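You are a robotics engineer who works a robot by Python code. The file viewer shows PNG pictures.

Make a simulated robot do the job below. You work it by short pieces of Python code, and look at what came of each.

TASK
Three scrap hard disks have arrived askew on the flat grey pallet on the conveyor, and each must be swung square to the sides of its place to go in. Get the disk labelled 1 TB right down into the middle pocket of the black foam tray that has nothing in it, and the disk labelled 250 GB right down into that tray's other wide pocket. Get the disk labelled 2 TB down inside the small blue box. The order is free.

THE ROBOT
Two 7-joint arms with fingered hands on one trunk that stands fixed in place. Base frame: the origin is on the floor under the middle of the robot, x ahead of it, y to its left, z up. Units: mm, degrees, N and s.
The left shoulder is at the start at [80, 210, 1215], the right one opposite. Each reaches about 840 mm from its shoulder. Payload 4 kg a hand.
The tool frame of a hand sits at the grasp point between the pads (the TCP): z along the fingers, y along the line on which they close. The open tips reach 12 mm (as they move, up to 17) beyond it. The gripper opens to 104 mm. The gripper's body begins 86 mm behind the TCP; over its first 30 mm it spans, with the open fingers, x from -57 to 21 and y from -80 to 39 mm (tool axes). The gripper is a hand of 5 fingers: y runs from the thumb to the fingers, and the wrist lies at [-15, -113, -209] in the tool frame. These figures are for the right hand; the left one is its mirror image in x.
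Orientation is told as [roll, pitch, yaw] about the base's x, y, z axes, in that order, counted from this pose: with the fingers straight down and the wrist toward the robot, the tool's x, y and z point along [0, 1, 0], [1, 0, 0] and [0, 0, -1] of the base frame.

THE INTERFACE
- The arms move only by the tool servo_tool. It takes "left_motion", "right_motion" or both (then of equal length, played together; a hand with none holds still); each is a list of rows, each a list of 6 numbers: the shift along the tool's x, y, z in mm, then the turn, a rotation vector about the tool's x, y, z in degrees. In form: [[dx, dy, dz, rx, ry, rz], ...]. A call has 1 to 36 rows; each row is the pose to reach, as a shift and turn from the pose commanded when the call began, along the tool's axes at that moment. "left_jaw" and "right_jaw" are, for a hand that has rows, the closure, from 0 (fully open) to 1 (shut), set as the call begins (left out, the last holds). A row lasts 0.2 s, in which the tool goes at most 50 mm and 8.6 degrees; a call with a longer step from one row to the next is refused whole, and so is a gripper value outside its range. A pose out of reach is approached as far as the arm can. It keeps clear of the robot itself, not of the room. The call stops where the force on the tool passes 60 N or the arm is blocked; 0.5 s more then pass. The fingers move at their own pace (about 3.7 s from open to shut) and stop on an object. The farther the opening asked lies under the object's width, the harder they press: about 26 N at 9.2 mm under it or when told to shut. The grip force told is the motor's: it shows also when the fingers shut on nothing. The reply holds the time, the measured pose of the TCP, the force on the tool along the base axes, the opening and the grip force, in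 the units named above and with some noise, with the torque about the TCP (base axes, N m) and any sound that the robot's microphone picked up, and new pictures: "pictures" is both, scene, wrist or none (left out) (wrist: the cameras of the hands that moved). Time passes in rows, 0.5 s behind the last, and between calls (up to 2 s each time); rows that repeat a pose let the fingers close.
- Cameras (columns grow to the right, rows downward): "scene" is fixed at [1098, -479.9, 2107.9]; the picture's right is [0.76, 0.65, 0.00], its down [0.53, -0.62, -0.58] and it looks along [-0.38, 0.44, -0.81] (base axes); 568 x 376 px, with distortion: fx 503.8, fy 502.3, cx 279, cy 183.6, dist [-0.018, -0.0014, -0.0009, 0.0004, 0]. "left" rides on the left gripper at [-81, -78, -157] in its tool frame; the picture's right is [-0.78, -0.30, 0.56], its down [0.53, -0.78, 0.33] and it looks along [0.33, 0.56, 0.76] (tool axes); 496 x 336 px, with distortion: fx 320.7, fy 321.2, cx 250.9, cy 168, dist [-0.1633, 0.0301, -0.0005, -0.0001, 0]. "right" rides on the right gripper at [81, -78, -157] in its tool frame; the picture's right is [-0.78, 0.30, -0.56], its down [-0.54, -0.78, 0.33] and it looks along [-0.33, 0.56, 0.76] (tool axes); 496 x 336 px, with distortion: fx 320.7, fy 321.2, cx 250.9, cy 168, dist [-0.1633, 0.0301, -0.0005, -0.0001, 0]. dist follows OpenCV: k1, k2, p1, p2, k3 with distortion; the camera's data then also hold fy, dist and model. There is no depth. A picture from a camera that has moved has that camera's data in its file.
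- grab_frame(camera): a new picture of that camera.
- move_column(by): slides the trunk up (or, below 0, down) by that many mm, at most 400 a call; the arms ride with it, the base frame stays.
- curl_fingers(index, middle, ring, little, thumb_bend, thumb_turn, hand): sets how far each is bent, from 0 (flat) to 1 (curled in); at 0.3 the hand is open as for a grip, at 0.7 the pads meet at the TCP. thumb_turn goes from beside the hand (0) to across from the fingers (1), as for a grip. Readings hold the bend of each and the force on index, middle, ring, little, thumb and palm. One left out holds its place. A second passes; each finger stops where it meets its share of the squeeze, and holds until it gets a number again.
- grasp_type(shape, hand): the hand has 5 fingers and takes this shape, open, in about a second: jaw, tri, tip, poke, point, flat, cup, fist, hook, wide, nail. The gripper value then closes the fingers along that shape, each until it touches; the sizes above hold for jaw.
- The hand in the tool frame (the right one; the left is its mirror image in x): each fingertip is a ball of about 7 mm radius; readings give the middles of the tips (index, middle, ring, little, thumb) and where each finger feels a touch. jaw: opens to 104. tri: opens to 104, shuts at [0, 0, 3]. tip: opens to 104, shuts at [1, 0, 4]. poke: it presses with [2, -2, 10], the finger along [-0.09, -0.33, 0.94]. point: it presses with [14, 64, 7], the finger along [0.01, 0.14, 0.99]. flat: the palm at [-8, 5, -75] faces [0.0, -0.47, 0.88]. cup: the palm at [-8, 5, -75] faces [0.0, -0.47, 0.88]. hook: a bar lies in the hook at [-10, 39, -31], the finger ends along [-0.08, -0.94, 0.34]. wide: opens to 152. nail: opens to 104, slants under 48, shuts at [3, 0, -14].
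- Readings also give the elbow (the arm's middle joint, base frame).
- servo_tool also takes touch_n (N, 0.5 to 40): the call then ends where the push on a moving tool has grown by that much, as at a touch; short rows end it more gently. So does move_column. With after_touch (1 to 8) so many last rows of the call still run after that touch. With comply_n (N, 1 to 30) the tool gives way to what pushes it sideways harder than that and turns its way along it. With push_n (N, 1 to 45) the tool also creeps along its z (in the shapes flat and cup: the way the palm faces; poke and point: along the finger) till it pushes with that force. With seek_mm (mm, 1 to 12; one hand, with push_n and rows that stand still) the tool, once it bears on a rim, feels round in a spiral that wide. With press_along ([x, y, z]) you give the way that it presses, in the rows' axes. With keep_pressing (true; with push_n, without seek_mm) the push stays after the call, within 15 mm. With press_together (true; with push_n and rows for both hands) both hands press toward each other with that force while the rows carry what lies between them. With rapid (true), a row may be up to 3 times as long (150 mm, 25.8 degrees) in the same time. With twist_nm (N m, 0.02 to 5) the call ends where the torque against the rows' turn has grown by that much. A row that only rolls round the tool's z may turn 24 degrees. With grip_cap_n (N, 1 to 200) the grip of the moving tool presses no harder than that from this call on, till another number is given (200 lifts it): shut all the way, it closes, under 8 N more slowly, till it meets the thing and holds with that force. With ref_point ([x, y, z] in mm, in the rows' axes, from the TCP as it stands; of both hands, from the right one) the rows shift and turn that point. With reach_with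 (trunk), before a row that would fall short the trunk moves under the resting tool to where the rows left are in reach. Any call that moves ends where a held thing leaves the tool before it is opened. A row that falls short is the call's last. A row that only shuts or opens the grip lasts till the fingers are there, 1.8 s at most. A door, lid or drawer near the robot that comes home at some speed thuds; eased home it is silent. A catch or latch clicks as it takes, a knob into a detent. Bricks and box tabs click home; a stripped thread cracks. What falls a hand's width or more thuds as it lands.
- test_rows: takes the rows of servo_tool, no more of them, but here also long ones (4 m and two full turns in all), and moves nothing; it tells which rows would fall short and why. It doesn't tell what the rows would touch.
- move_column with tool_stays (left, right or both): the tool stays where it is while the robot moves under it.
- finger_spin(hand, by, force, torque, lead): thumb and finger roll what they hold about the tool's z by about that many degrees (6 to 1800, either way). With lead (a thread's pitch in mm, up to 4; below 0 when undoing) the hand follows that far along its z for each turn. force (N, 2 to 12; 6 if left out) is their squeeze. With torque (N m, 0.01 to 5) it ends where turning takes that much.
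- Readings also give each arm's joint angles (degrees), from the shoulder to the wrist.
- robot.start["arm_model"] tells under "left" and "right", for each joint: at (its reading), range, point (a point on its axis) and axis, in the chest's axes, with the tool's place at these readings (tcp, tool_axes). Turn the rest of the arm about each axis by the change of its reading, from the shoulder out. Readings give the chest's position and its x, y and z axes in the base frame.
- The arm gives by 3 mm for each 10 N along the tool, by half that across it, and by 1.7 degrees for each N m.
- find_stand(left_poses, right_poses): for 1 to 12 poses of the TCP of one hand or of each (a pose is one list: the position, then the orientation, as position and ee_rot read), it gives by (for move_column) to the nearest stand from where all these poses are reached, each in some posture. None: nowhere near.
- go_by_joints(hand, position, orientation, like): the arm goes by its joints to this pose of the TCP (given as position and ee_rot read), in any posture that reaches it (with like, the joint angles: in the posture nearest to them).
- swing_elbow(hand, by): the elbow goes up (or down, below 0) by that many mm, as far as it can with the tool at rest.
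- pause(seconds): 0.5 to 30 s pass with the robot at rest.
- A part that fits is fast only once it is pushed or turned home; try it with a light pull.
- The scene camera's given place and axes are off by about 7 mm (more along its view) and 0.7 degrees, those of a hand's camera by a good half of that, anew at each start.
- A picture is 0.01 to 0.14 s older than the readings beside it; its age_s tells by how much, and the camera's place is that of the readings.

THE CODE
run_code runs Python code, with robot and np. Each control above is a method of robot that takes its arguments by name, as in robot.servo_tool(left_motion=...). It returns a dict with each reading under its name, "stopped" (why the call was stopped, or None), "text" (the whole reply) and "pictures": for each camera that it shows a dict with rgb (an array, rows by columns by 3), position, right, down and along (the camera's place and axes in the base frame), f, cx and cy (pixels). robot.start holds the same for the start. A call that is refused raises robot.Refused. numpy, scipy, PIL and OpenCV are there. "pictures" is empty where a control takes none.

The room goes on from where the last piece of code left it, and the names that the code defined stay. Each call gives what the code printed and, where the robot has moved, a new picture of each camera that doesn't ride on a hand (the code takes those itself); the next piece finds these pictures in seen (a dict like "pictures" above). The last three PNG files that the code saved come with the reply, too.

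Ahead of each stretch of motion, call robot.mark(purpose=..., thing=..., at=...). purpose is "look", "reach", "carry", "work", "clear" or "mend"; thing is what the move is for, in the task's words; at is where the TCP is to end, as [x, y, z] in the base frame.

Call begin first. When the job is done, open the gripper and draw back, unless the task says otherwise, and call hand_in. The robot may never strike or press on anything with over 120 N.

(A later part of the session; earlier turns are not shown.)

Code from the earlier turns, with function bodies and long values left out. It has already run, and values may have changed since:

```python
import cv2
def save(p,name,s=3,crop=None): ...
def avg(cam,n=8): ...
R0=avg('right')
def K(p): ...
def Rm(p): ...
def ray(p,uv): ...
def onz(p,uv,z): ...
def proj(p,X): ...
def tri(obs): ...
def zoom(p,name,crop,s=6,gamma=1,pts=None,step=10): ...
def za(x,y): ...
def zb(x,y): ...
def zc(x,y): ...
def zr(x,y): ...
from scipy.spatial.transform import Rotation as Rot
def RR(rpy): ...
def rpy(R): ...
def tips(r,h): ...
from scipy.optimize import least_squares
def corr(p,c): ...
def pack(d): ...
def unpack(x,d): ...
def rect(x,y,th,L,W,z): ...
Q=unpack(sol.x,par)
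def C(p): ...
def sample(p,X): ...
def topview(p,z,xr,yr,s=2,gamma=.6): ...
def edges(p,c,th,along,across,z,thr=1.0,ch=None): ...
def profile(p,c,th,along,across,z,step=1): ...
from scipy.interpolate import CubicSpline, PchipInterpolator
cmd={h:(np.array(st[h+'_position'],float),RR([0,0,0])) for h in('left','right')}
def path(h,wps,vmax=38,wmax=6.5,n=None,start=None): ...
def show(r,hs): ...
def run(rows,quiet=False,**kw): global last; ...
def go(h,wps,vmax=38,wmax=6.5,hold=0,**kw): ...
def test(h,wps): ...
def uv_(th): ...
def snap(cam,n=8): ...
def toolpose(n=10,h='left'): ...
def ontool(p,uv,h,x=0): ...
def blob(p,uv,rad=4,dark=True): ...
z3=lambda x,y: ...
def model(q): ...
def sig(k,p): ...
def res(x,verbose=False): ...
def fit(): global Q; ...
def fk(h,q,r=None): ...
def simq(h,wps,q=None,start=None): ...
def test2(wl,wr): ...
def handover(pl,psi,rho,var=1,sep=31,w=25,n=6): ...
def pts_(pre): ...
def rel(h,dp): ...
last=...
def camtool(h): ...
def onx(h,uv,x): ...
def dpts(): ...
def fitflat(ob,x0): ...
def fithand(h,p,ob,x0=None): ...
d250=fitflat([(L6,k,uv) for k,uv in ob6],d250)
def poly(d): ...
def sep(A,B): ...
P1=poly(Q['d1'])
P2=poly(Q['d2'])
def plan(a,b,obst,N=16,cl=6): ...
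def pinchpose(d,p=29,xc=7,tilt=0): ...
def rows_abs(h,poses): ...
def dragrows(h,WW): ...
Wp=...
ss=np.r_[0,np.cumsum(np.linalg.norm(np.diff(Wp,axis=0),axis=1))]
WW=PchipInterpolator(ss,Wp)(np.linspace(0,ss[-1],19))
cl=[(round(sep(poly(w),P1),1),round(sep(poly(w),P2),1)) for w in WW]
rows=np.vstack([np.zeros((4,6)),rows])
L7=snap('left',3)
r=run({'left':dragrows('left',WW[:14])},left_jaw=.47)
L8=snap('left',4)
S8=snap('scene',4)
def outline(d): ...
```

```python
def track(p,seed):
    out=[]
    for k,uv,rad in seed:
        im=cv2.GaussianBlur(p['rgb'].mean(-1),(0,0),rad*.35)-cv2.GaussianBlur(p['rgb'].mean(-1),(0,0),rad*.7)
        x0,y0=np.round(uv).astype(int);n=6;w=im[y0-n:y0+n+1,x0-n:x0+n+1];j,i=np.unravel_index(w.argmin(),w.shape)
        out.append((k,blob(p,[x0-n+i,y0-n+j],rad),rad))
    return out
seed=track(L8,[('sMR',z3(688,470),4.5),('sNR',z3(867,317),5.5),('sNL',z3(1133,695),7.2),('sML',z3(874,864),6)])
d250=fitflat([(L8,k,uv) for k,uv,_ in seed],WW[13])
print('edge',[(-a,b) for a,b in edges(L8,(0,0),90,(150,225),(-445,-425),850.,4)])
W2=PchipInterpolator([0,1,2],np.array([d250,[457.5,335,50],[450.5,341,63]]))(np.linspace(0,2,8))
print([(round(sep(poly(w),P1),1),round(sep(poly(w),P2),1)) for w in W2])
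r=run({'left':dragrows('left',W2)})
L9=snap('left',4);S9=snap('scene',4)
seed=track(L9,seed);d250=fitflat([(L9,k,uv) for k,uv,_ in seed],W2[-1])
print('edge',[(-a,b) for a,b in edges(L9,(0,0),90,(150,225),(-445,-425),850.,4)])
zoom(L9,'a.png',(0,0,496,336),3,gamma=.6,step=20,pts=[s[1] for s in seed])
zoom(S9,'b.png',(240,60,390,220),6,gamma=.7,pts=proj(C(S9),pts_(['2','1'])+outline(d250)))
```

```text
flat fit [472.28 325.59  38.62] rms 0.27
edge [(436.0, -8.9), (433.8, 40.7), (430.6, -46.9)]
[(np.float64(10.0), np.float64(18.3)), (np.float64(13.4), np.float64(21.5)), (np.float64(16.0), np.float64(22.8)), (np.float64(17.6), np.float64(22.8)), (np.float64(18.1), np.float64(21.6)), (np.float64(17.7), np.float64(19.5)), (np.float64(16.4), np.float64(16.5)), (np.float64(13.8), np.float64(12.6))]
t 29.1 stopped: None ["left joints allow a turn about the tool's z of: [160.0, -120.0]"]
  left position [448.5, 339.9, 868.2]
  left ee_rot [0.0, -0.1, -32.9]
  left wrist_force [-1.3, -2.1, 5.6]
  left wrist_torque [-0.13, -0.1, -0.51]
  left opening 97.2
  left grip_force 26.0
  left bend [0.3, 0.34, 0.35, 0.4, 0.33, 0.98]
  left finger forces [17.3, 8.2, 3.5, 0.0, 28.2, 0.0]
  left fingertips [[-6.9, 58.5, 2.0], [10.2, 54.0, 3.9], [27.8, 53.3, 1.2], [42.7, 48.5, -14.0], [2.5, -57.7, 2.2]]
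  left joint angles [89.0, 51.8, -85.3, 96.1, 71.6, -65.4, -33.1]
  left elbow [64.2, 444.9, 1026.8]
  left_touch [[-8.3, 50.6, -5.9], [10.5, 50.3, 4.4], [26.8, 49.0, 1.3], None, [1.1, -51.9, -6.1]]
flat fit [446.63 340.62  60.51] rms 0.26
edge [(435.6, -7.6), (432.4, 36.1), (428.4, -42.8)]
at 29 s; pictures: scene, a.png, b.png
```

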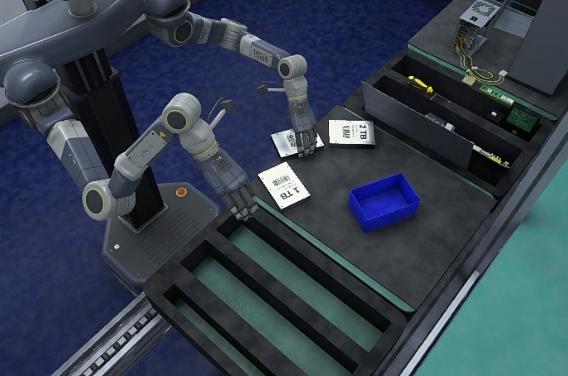

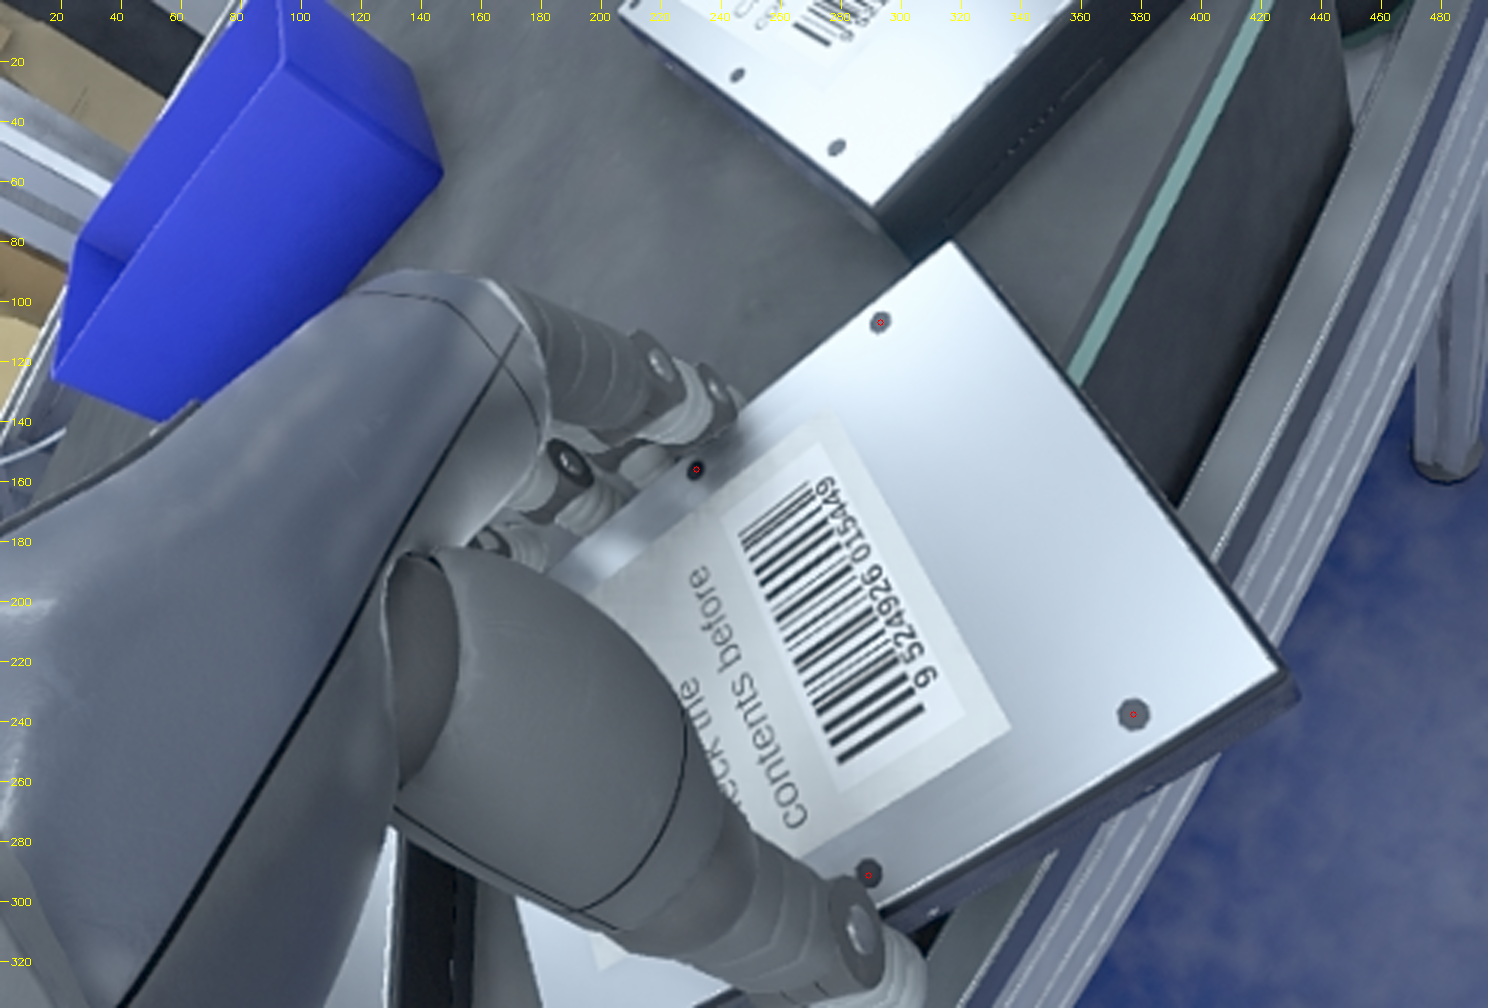

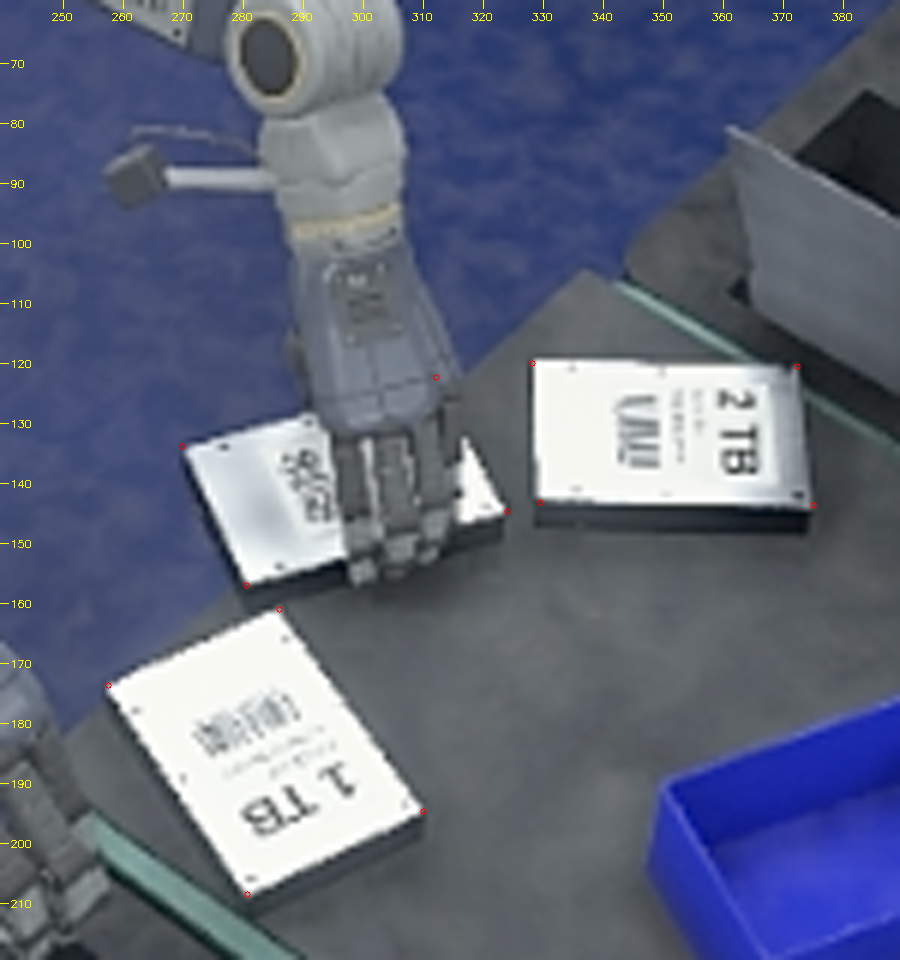

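```python
Rz=Rot.from_euler('z',-2,degrees=True).as_matrix()
r=run({'left':rows_abs('left',[(cmd['left'][0]+[3,0,0],Rz@cmd['left'][1])])},quiet=True);print(r['left_position'],r['left_wrist_force'],r['left_wrist_torque'])
def sec(d,s,z,rho,xc=7):
    u,v=uv_(d[2]);return np.array([d[0],d[1],z])-s*v-xc*u,RR([0,-rho,d[2]-90])
robot.mark(purpose='reach',thing='disk labelled 250 GB',at=sec(d250,-33,863,85)[0].tolist())
r=run({'left':np.zeros((1,6))},left_jaw=.25,quiet=True);print(r['stopped'],r['left_position'],r['left_opening'],r['left_wrist_force'])
L10=snap('left',4);seed=track(L10,seed);d250=fitflat([(L10,k,uv) for k,uv,_ in seed],d250)
print('edge',[(-a,b) for a,b in edges(L10,(0,0),90,(150,225),(-445,-425),850.,4)])
wps=[sec(d250,-11,889,25,2),sec(d250,-38,882,58,5),sec(d250,-45,863,85)]
test('left',wps);simq('left',wps)
zoom(L10,'a.png',(0,0,496,336),2,gamma=.6,step=20,pts=[s[1] for s in seed])
```

```text
[450.7, 340.7, 868.6] [-3.4, -1.5, 4.7] [0.0, 0.07, -0.37]
None [450.5, 340.4, 869.1] 114.1 [0.7, 0.8, 0.0]
flat fit [449.46 340.28  61.45] rms 0.37
edge [(438.0, -7.8), (435.0, 35.9), (431.0, -43.0)]
every row is in reach
left fingertips at the last pose, as now bent (base frame): [[408.0, 347.0, 926.0], [418.0, 361.0, 926.0], [422.0, 377.0, 927.0], [412.0, 400.0, 926.0], [400.0, 358.0, 799.0]]
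left [439. 344. 889.] q [107.  32. -84.  99.  82. -63. -59.] err 34.8 elbow [ 16. 353. 957.] wrist [ 297.  429. 1031.]
left [414. 354. 882.] q [ 94.   5. -33.  79.  97. -91. -97.] err 0.0 elbow [ 69. 217. 914.] wrist [212. 481. 897.]
left [407. 356. 863.] q [  76.   11.  -21.   46.  124. -104. -120.] err 0.0 elbow [ 82. 252. 916.] wrist [222. 473. 768.]
at 33 s; pictures: scene, a.png
```

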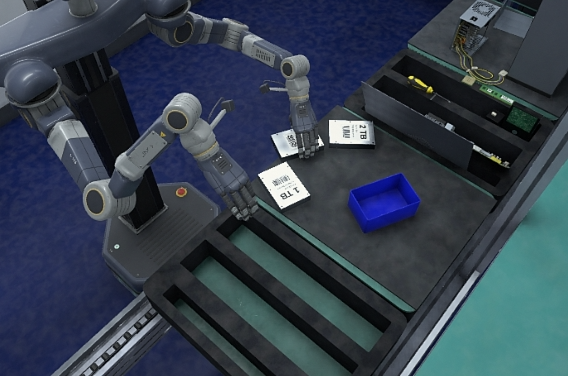

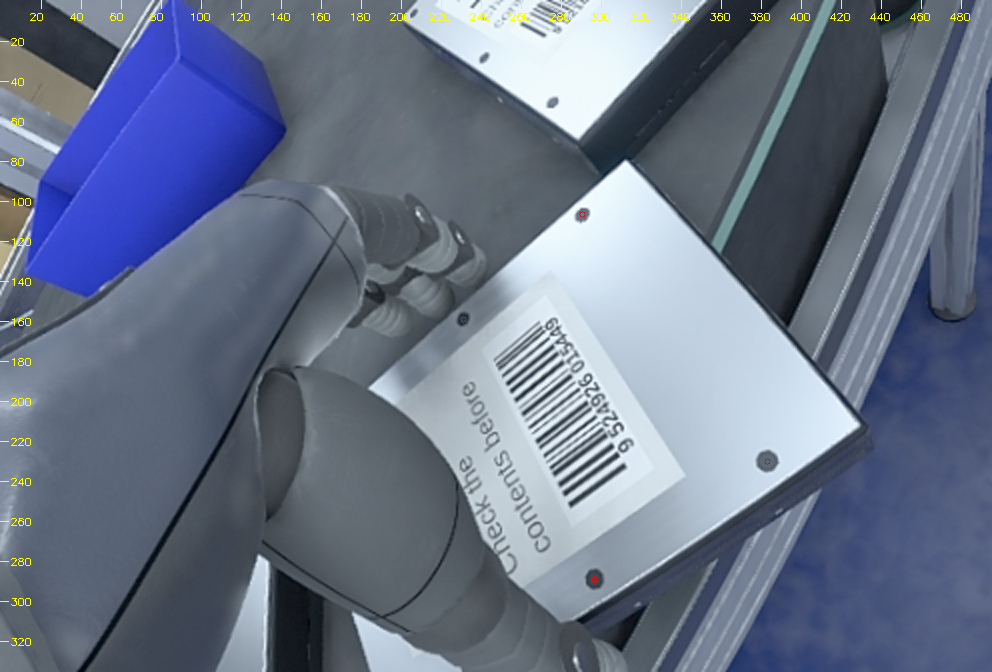

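```python
rows=path('left',wps)
print(len(rows),robot.test_rows(left_motion=rows.tolist())['text'])
def clear_disk(h,rows,d,pts,zc=863):
    p0,R0_=cmd[h];u,v=uv_(d[2]);out=[]
    for row in rows:
        R=R0_@Rot.from_rotvec(row[3:],degrees=True).as_matrix();X=p0+R0_@row[:3]+np.array(pts)@R.T-[d[0],d[1],zc]
        q=np.abs(np.c_[X@u,X@v,X[:,2]])-[73.5,50.8,13];out.append(np.linalg.norm(np.clip(q,0,None),axis=1).min()-8)
    return np.round(out)
cl=clear_disk('left',rows,d250,last['left_fingertips']+[[0,-62,-26],[0,-45,-55]]);print(cl)
if cl.min()>2:
    r=run({'left':rows})
    L11=snap('left',4);S11=snap('scene',4)
    def dmodel(d): return [Rot.from_euler('z',d[2],degrees=True).apply(v)+[d[0],d[1],Q['zt'][0]] for v in dpts().values()]
    zoom(L11,'a.png',(0,0,496,336),3,gamma=.6,step=20,pts=proj(C(L11),dmodel(d250)+[[436,y,850] for y in range(200,420,30)]))
    zoom(S11,'b.png',(150,30,390,220),5,gamma=.7,pts=proj(C(S11),outline(d250)))
```

```text
16 every row is in reach
left fingertips at the last pose, as now bent (base frame): [[408.0, 347.0, 926.0], [418.0, 361.0, 926.0], [422.0, 377.0, 927.0], [412.0, 400.0, 926.0], [400.0, 358.0, 799.0]]
[ 4.  4.  8. 10. 10. 11. 13. 16. 19. 22. 24. 27. 31. 36. 41. 42.]
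t 36.3 stopped: None ["left joints allow a turn about the tool's z of: [60.0, -270.0]"]
  left position [406.1, 354.7, 863.0]
  left ee_rot [0.4, -85.0, -28.7]
  left wrist_force [-0.2, -1.1, 0.3]
  left wrist_torque [0.0, -0.03, -0.01]
  left opening 114.1
  left grip_force 0.1
  left bend [0.28, 0.28, 0.27, 0.23, 0.2, 0.97]
  left finger forces [0.0, 0.0, 0.0, 0.1, 0.0, 0.1]
  left fingertips [[-5.9, 64.1, 0.0], [10.5, 63.4, 0.6], [27.2, 64.4, -2.5], [42.9, 61.2, -21.8], [0.0, -64.0, -0.4]]
  left joint angles [83.0, 11.0, -29.7, 47.3, 126.0, -103.5, -120.9]
  left elbow [75.4, 250.8, 915.9]
at 36 s; pictures: scene, a.png, b.png
```

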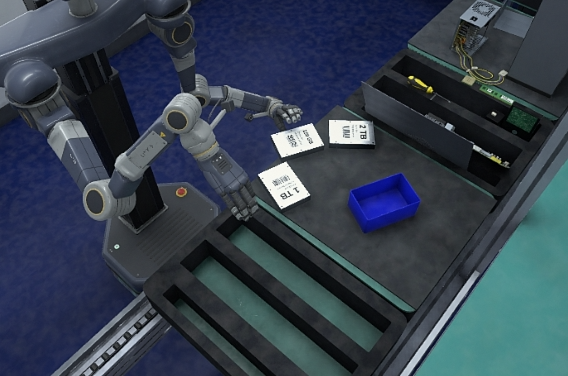

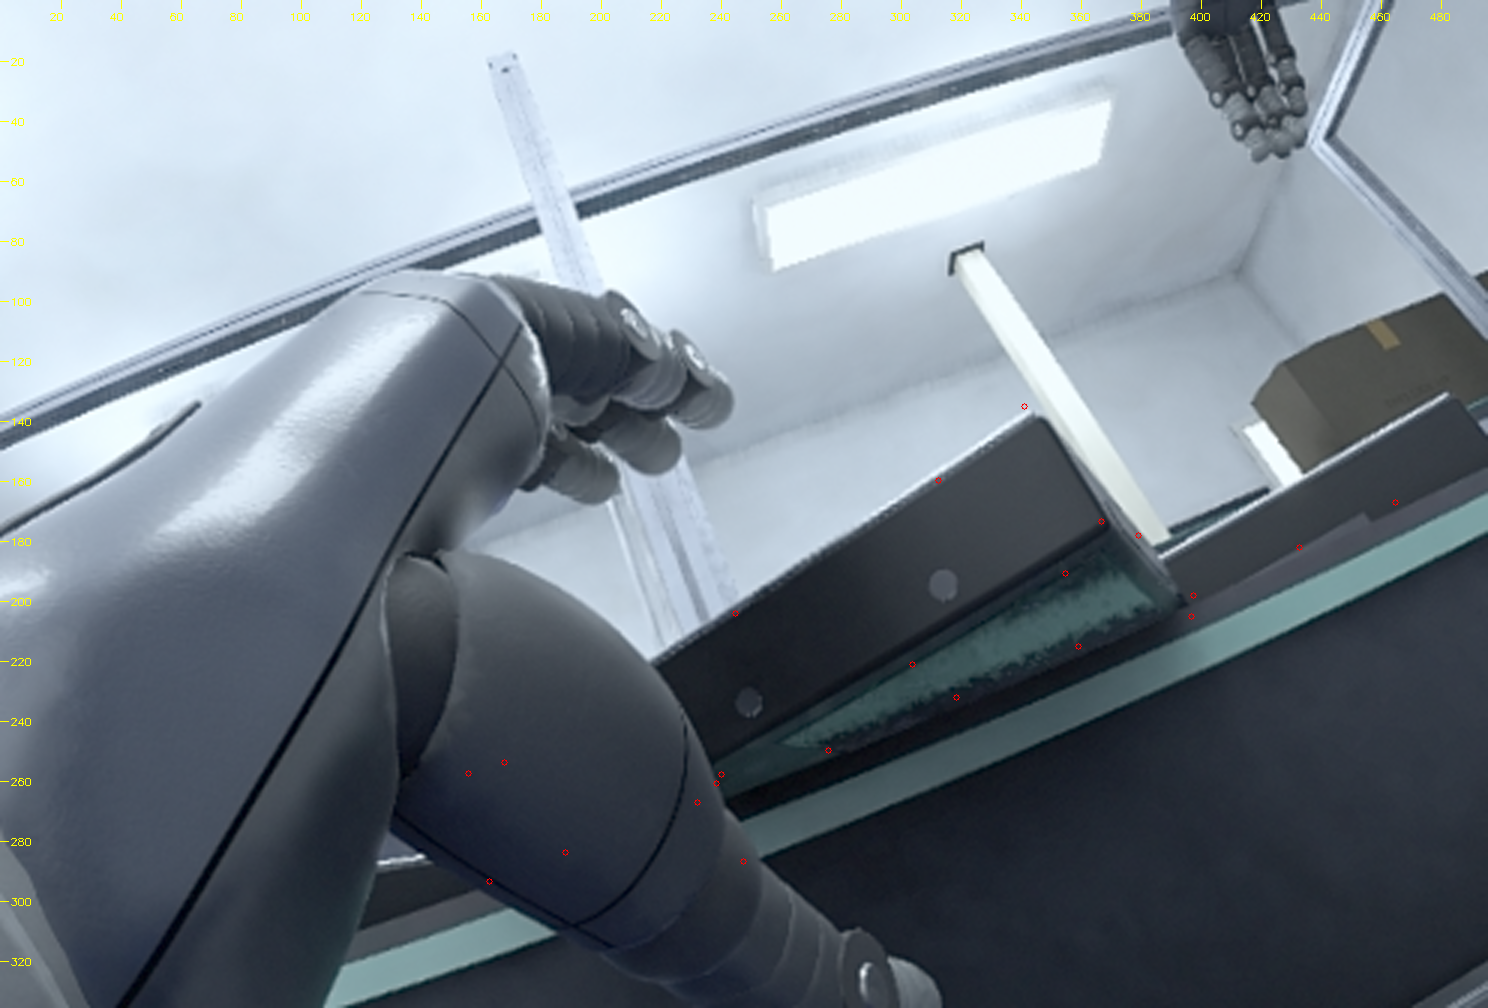

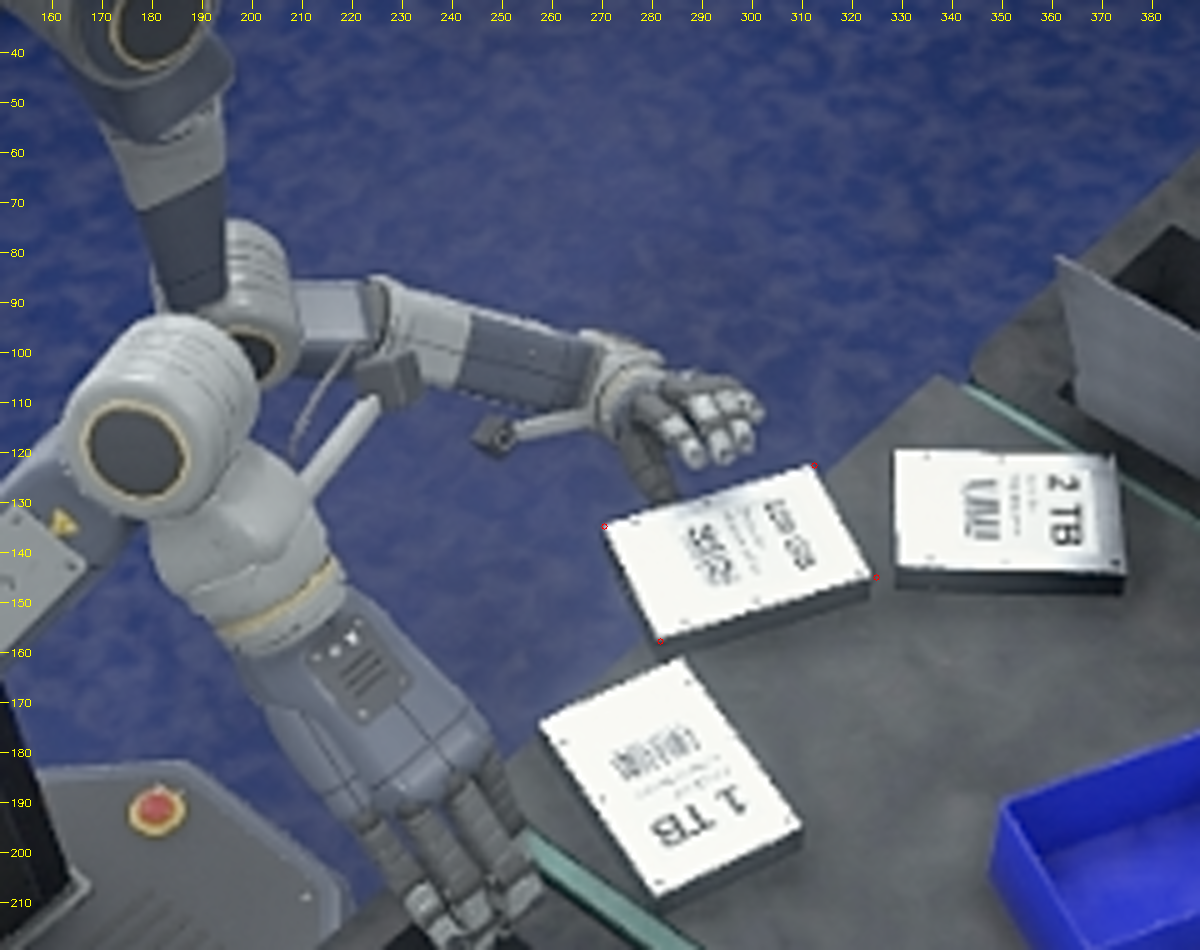

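```python
rows=path('left',[sec(d250,-30.5,863,87)],n=8)
r=run({'left':rows},left_jaw=.72,quiet=True)
def dtips(r,d,h='left'):
    u,v=uv_(d[2]);t=tips(r,h);q=t-[d[0],d[1],0];print('u,v,z,x');print(np.c_[q@u,q@v,t[:,2],t[:,0]].round(1))
print(r['stopped'],r['left_opening'],r['left_wrist_force']);dtips(r,d250)
if not r['stopped'] and np.linalg.norm(r['left_wrist_force'])<3:
    r=run({'left':np.zeros((1,6))},left_jaw=1);dtips(r,d250)
L12=snap('left',4);zoom(L12,'a.png',(0,0,496,336),3,gamma=.6,step=20)
```

```text
None 42.8 [1.1, 0.1, 0.3]
u,v,z,x
[[-15.2  26.6 890.5 418.8]
 [  1.4  26.1 889.4 427.2]
 [ 18.   30.1 891.4 431.7]
 [ 33.7  42.  892.5 428.7]
 [ -9.   29.5 832.9 419.3]]
t 40.7 stopped: None ["left joints allow a turn about the tool's z of: [50.0, -280.0]"]
  left position [417.4, 348.1, 863.3]
  left ee_rot [6.3, -87.1, -34.8]
  left wrist_force [0.4, 0.1, 2.2]
  left wrist_torque [0.16, -0.13, 0.0]
  left opening 18.4
  left grip_force 25.7
  left bend [0.63, 0.62, 0.63, 0.65, 0.62, 1.0]
  left finger forces [13.0, 7.6, 3.4, 3.0, 24.6, 0.0]
  left fingertips [[-5.8, 17.4, 3.6], [11.2, 17.1, 4.5], [27.8, 17.4, -0.3], [42.6, 16.3, -11.3], [0.2, -17.4, 3.2]]
  left joint angles [78.4, 12.5, -30.1, 43.8, 130.3, -103.3, -124.1]
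  left elbow [79.3, 256.9, 917.9]
  left_mean force [-0.01, 0.16, 0.95]
  left_touch [[-5.7, 13.1, 4.0], [10.7, 12.5, 3.9], [27.8, 12.1, 1.1], [42.9, 10.2, -11.3], [-0.3, -13.0, 2.9]]
u,v,z,x
[[-14.3  27.4 880.5 418.5]
 [  2.7  26.6 880.2 427.4]
 [ 19.3  31.3 880.8 431.1]
 [ 34.1  42.4 880.4 428.5]
 [ -8.1  29.6 845.8 419.6]]
at 41 s; pictures: scene, a.png
```

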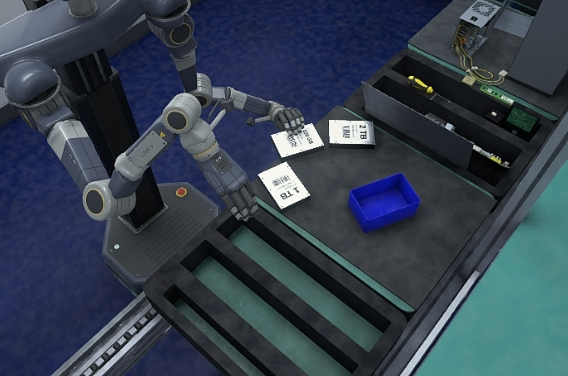

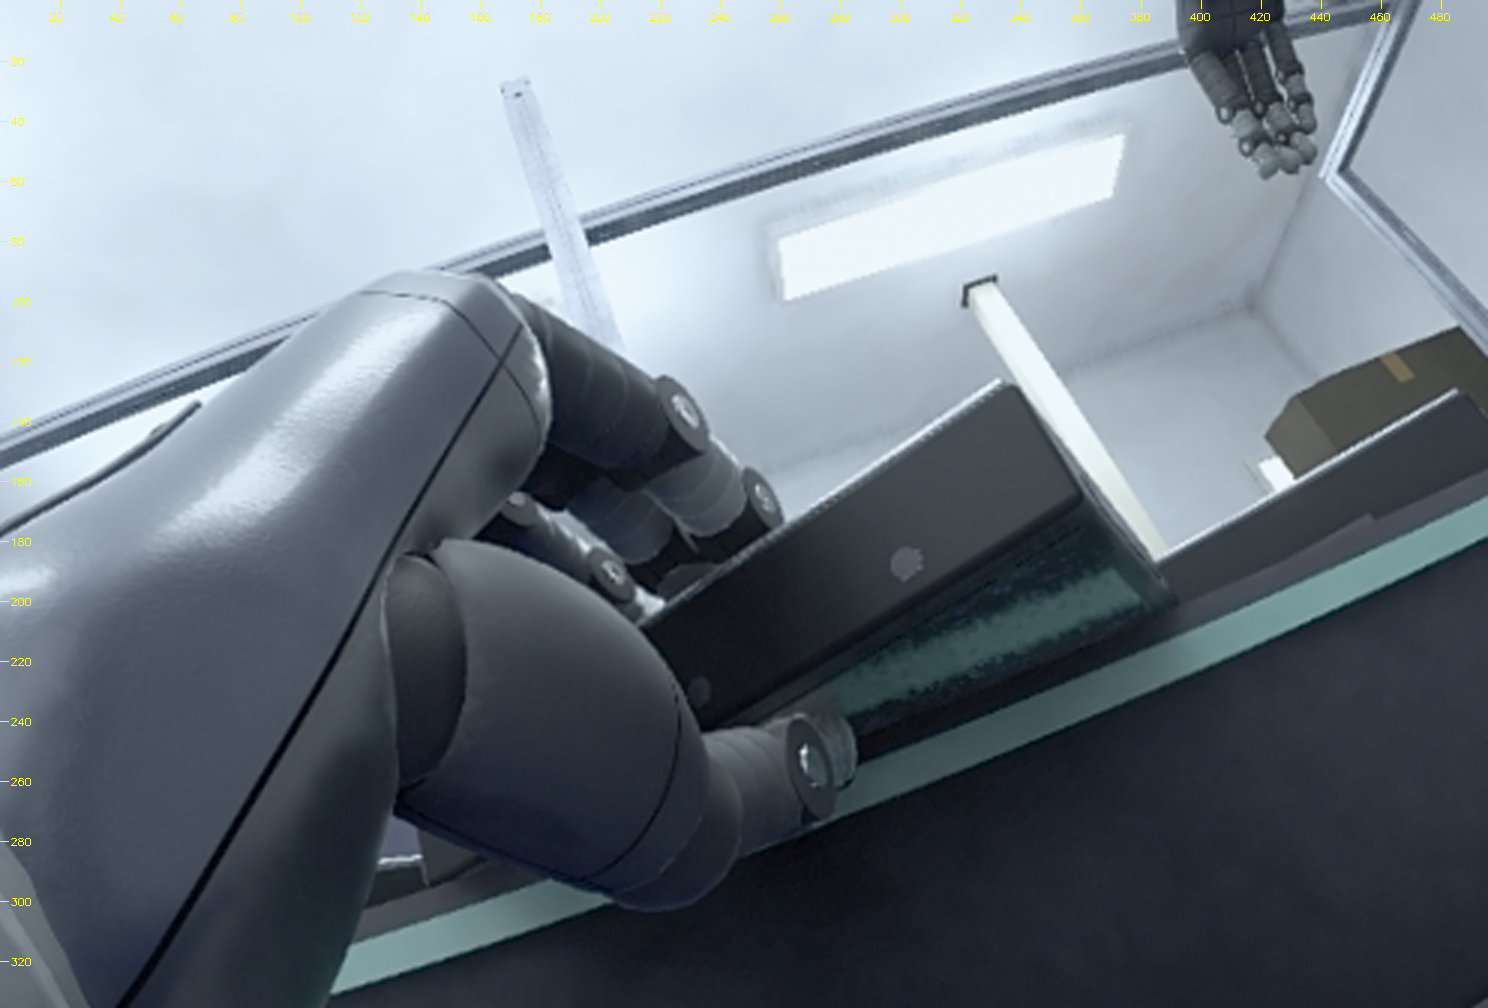

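```python
def tiltpose(d,a,s_e,z_e,h='left',half=50.8):
    p0,R0_=cmd[h];u,v=uv_(d[2]);c=np.array([d[0],d[1],0]);e0=c-half*v+[0,0,850];e=c-s_e*v+[0,0,z_e]
    Rr=Rot.from_rotvec(u*a,degrees=True).as_matrix();return e+Rr@(p0-e0),Rr@R0_
# disk in tool frame
Pm,Rmm=toolpose();Rd=Rot.from_euler('z',d250[2],degrees=True).as_matrix()
inh=(Rmm.T@(np.array([d250[0]-.7,d250[1],876])-Pm),Rmm.T@Rd);print(inh[0].round(1),inh[1].round(3))
wl=[tiltpose(d250,15,50.8,850.5),tiltpose(d250,30,49,853),tiltpose(d250,55,45,870),tiltpose(d250,88,45,892)]
print([(p.round(),rpy(R).round()) for p,R in wl])
rl=path('left',wl);rr=path('right',[([430,-340,1150],[0,0,65])],n=len(rl))
print(len(rl),robot.test_rows(left_motion=rl.tolist(),right_motion=rr.tolist())['text'])
robot.mark(purpose='carry',thing='disk labelled 250 GB',at=[600,3,830])
r=run({'left':rl,'right':rr})
L13=snap('left',4);S13=snap('scene',4);R13=snap('right',4)
def inhand_pts(inh): return proj(camtool('left'),[inh[0]+inh[1]@v for v in dpts().values()])
zoom(L13,'a.png',(0,0,496,336),3,gamma=.6,step=20,pts=inhand_pts(inh))
zoom(R13,'b.png',(0,0,496,336),3,gamma=.6,step=20,pts=proj(C(R13),[v for k,v in model(Q).items() if k[0] in 'AB']))
```

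```text
[ 8.2 14.2 30.6] [[ 1.     0.001  0.006]
 [-0.006 -0.05   0.999]
 [ 0.001 -0.999 -0.05 ]]
[(array([425., 346., 884.]), array([  0., -72., -29.])), (array([433., 341., 905.]), array([  0., -57., -29.])), (array([454., 330., 944.]), array([  0., -32., -29.])), (array([495., 308., 974.]), array([  0.,   1., -29.]))]
16 every row is in reach
left fingertips at the last pose, as now bent (base frame): [[506.0, 294.0, 969.0], [514.0, 309.0, 969.0], [522.0, 323.0, 973.0], [528.0, 337.0, 985.0], [478.0, 316.0, 971.0]]
right fingertips at the last pose, as now bent (base frame): [[448.0, -286.0, 1149.0], [464.0, -292.0, 1148.0], [479.0, -299.0, 1152.0], [492.0, -307.0, 1171.0], [404.0, -394.0, 1150.0]]
t 45.1 stopped: None ["left joints allow a turn about the tool's z of: [160.0, -80.0]", "right joints allow a turn about the tool's z of: [90.0, -40.0]"]
  left position [494.0, 308.3, 973.5]
  left ee_rot [0.2, 0.7, -28.5]
  left wrist_force [0.7, 0.0, -4.5]
  left wrist_torque [0.02, 0.02, -0.03]
  left opening 17.8
  left grip_force 25.6
  left bend [0.63, 0.63, 0.64, 0.67, 0.61, 1.0]
  left finger forces [14.3, 6.7, 2.9, 1.2, 25.0, 0.1]
  left fingertips [[-7.5, 16.7, 4.1], [11.0, 15.7, 4.4], [27.9, 14.8, -0.1], [42.2, 14.5, -12.1], [-2.4, -18.1, 2.0]]
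  left joint angles [60.6, 45.8, -46.7, 98.8, 55.2, -92.5, -20.7]
  left elbow [166.9, 394.2, 996.5]
  left_touch [[-6.9, 13.3, 4.0], [11.0, 12.2, 4.3], [25.7, 9.7, -0.2], [42.2, 8.7, -11.7], [-1.3, -12.7, 3.0]]
  right position [428.9, -340.2, 1152.9]
  right ee_rot [0.2, 0.1, 65.0]
  right wrist_force [0.1, -0.6, -0.2]
  right wrist_torque [-0.02, 0.01, 0.0]
  right opening 103.5
  right grip_force 0.2
  right bend [0.3, 0.3, 0.3, 0.3, 0.3, 0.97]
  right finger forces [0.0, 0.0, 0.1, 0.0, 0.0, 0.1]
  right fingertips [[6.5, 58.3, 3.2], [-11.8, 58.9, 3.8], [-28.4, 59.0, 0.0], [-43.8, 57.3, -19.4], [-0.1, -58.4, 2.0]]
  right joint angles [71.5, 85.4, -51.4, 83.8, 110.9, -103.5, -43.9]
  right elbow [158.0, -495.5, 1178.2]
at 45 s; pictures: scene, a.png, b.png
```

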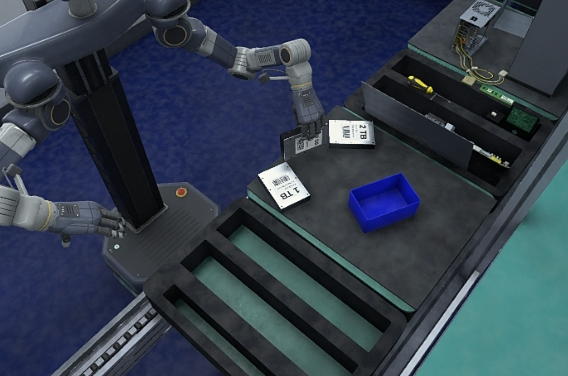

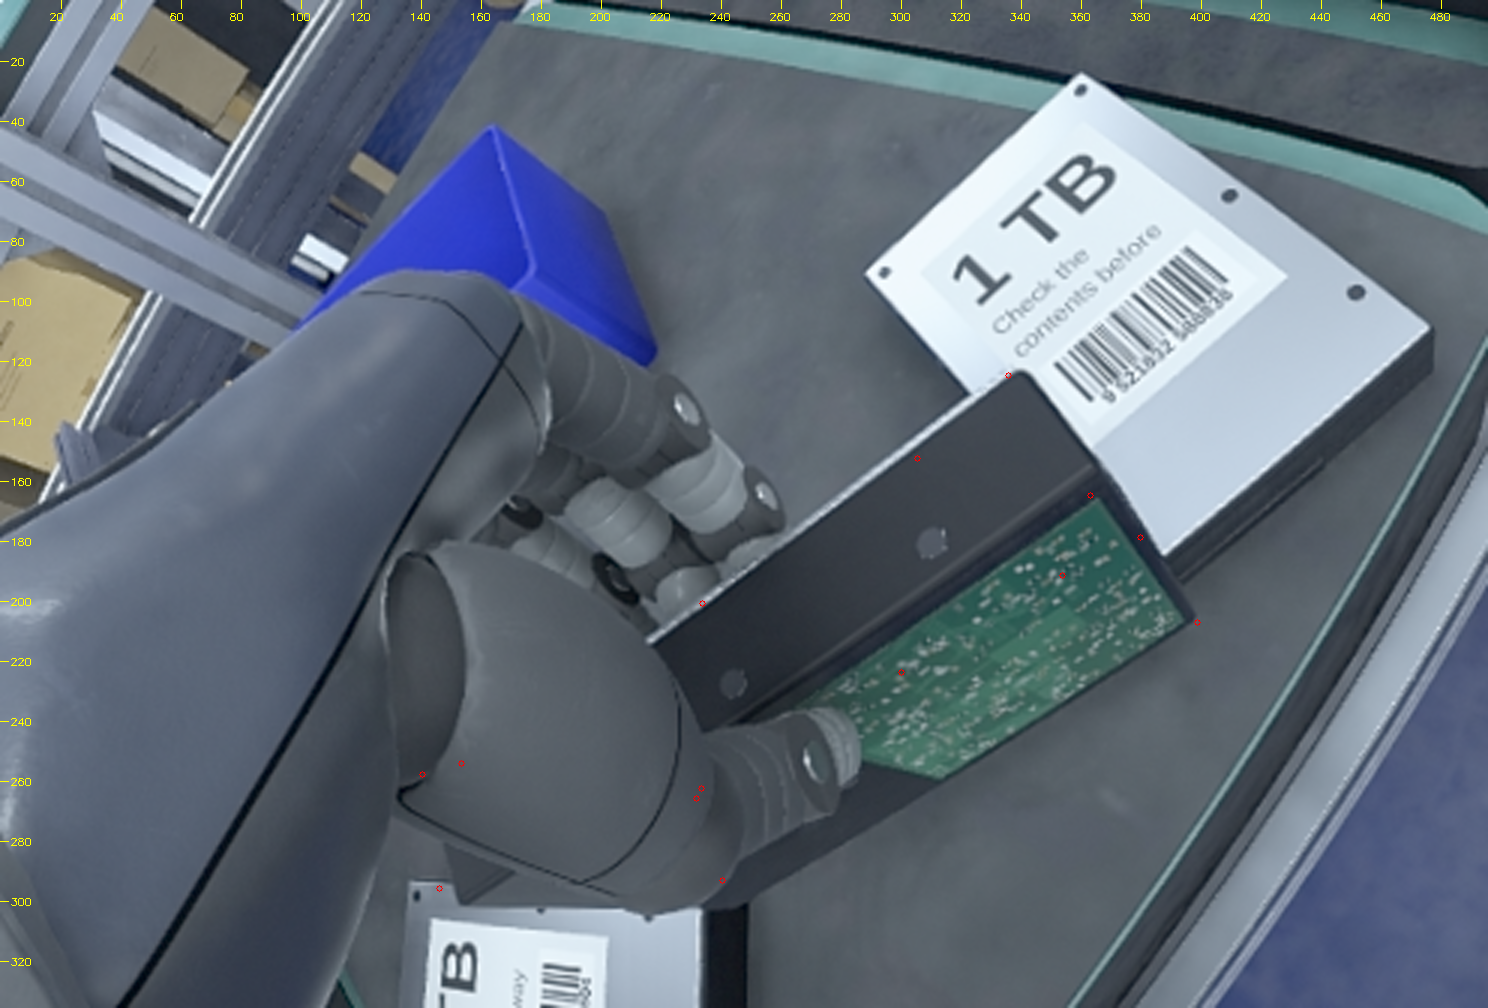

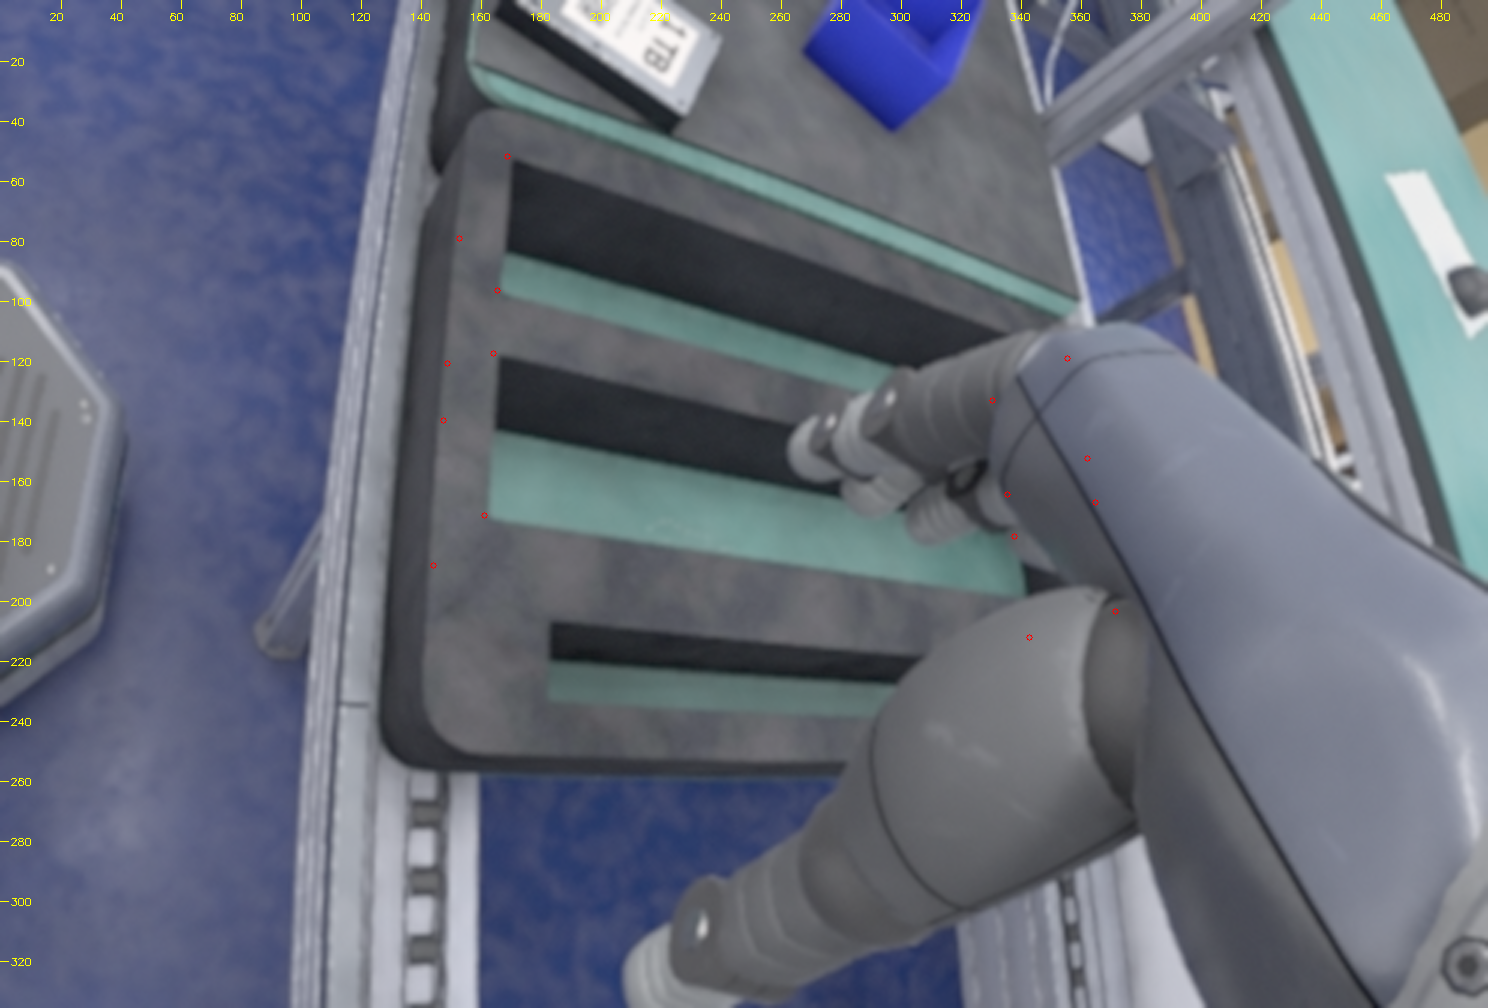

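```python
def dpts():
    o={};L,W,T=Q['dsz']
    for i,a in enumerate('FMN'):
        for s,b in [(1,'L'),(-1,'R')]:
            o['s'+a+b]=np.array([Q['ls'][i],s*Q['ls'][3],0]);o['t'+a+b]=np.array([[56.6,-3.4,-45][i],s*51.1,-17.5])
    for k,v in rect(0,0,0,L,W,0).items(): o[k]=v
    for k,v in rect(0,0,0,146.4,101,-24.6).items(): o['b'+k]=v
    return o
def fit3(ob,inh,h='left'):
    D=dpts();P,R=toolpose(h=h);ct=camtool(h)
    def pose(x): return inh[0]+x[:3],Rot.from_rotvec(x[3:],degrees=True).as_matrix()@inh[1]
    def f(x):
        t,Rr=pose(x)
        return np.concatenate([(proj(ct,t+Rr@D[k]) if p is None else proj(C(p),P+R@(t+Rr@D[k])))[0]-uv for p,k,uv in ob]+[x/20])
    s=least_squares(f,np.zeros(6));t,Rr=pose(s.x)
    print('change',s.x.round(1),'res',s.fun[:-6].round(1));print('centre in tool',(t+Rr@[0,0,-13]).round(1));print('axes in base\n',(R@Rr).round(3));return t,Rr
inh=fit3([(None,'tNL',z3(932,542)),(None,'tML',z3(733,683)),(None,'bBR',z3(1198,622)),(None,'bTR',z3(459,904)),(None,'BL',z3(1014,367))],inh)
for z in(839,841.7,844):
    print(z,'R13',edges(R13,(0,0),0,(490,650),(-230,70),z,3))
    print(z,'R0 ',edges(R0,(0,0),0,(620,750),(-230,70),z,3))
    print(z,'S  ',edges(S13,(0,0),0,(560,750),(-230,70),z,3))
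```

```text
change [  1.9  -7.4 -36.3  -6.6  17.   -1. ] res [  6.1  -0.4 -20.3  -1.7 -31.4   8.6  28.7   1.7  17.6  -5.1]
centre in tool [10.2 -6.1 -3.5]
axes in base
 [[ 0.425 -0.271  0.864]
 [ 0.857 -0.189 -0.48 ]
 [ 0.293  0.944  0.152]]
839 R13 [(-194.8, 9.1), (-143.0, -10.5), (-94.4, 6.4), (-52.6, 4.3), (-23.4, -8.8), (50.6, 5.1)]
839 R0  [(-197.2, -6.2), (-158.6, 11.4), (-96.2, -11.7), (-54.8, -5.8), (-41.6, 11.3), (44.4, -13.7), (48.2, 8.6)]
839 S   [(-195.8, 16.6), (-123.4, -17.9), (-95.2, 8.7), (-54.0, 14.7), (10.8, -16.3), (49.4, 8.2)]
841.7 R13 [(-196.0, 9.1), (-144.4, -10.5), (-96.0, 6.4), (-54.6, 4.3), (-25.4, -8.8), (48.0, 5.1)]
841.7 R0  [(-195.8, -6.2), (-157.6, 11.4), (-95.4, -11.8), (-54.4, -5.9), (-41.2, 11.3), (44.2, -13.8), (48.2, 8.7)]
841.7 S   [(-196.4, 16.5), (-124.2, -17.9), (-96.2, 8.7), (-55.0, 14.7), (9.8, -16.4), (48.2, 8.2)]
844 R13 [(-196.8, 9.2), (-145.6, -10.5), (-97.4, 6.4), (-56.2, 4.3), (-27.0, -8.9), (46.0, 5.1)]
844 R0  [(-194.8, -6.2), (-156.6, 11.4), (-94.8, -11.9), (-54.0, -5.9), (-41.0, 11.4), (44.0, -13.8), (48.0, 8.7)]
844 S   [(-196.8, 16.4), (-124.8, -17.9), (-96.8, 8.7), (-55.8, 14.8), (8.8, -16.4), (47.4, 8.3)]
at 45 s; pictures: none, as the robot has not moved
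```

```python
inh=(Rmm.T@(np.array([d250[0]-.7,d250[1],876])-Pm),Rmm.T@Rd)
inh=fit3([(None,'tNL',z3(932,542)),(None,'tML',z3(733,683)),(None,'bBR',z3(1198,622)),(None,'bTL',z3(459,904)),(None,'BL',z3(1014,367))],inh)
def inbase(inh,h='left'):
    P,R=toolpose(h=h);return [P+R@(inh[0]+inh[1]@v) for k,v in dpts().items() if k[0]!='t']
zoom(S13,'a.png',(260,95,350,175),12,gamma=.6,pts=proj(C(S13),inbase(inh)))
print(Q['tray'])
```

```text
change [-0.1 -2.   4.   1.7  1.3 -3.7] res [-0.9  0.1  0.2 -1.2  0.2 -0.3 -0.1  0.7  0.7  0.7]
centre in tool [ 7.1 -0.8 34.9]
axes in base
 [[ 0.415 -0.021  0.91 ]
 [ 0.91  -0.021 -0.415]
 [ 0.028  1.     0.01 ]]
[  -0.19562014  469.60755124 1009.12688274   47.4319704   -54.09345465  -96.67813899 -195.30571002  841.67791036  745.40168595]
at 45 s; pictures: a.png
```

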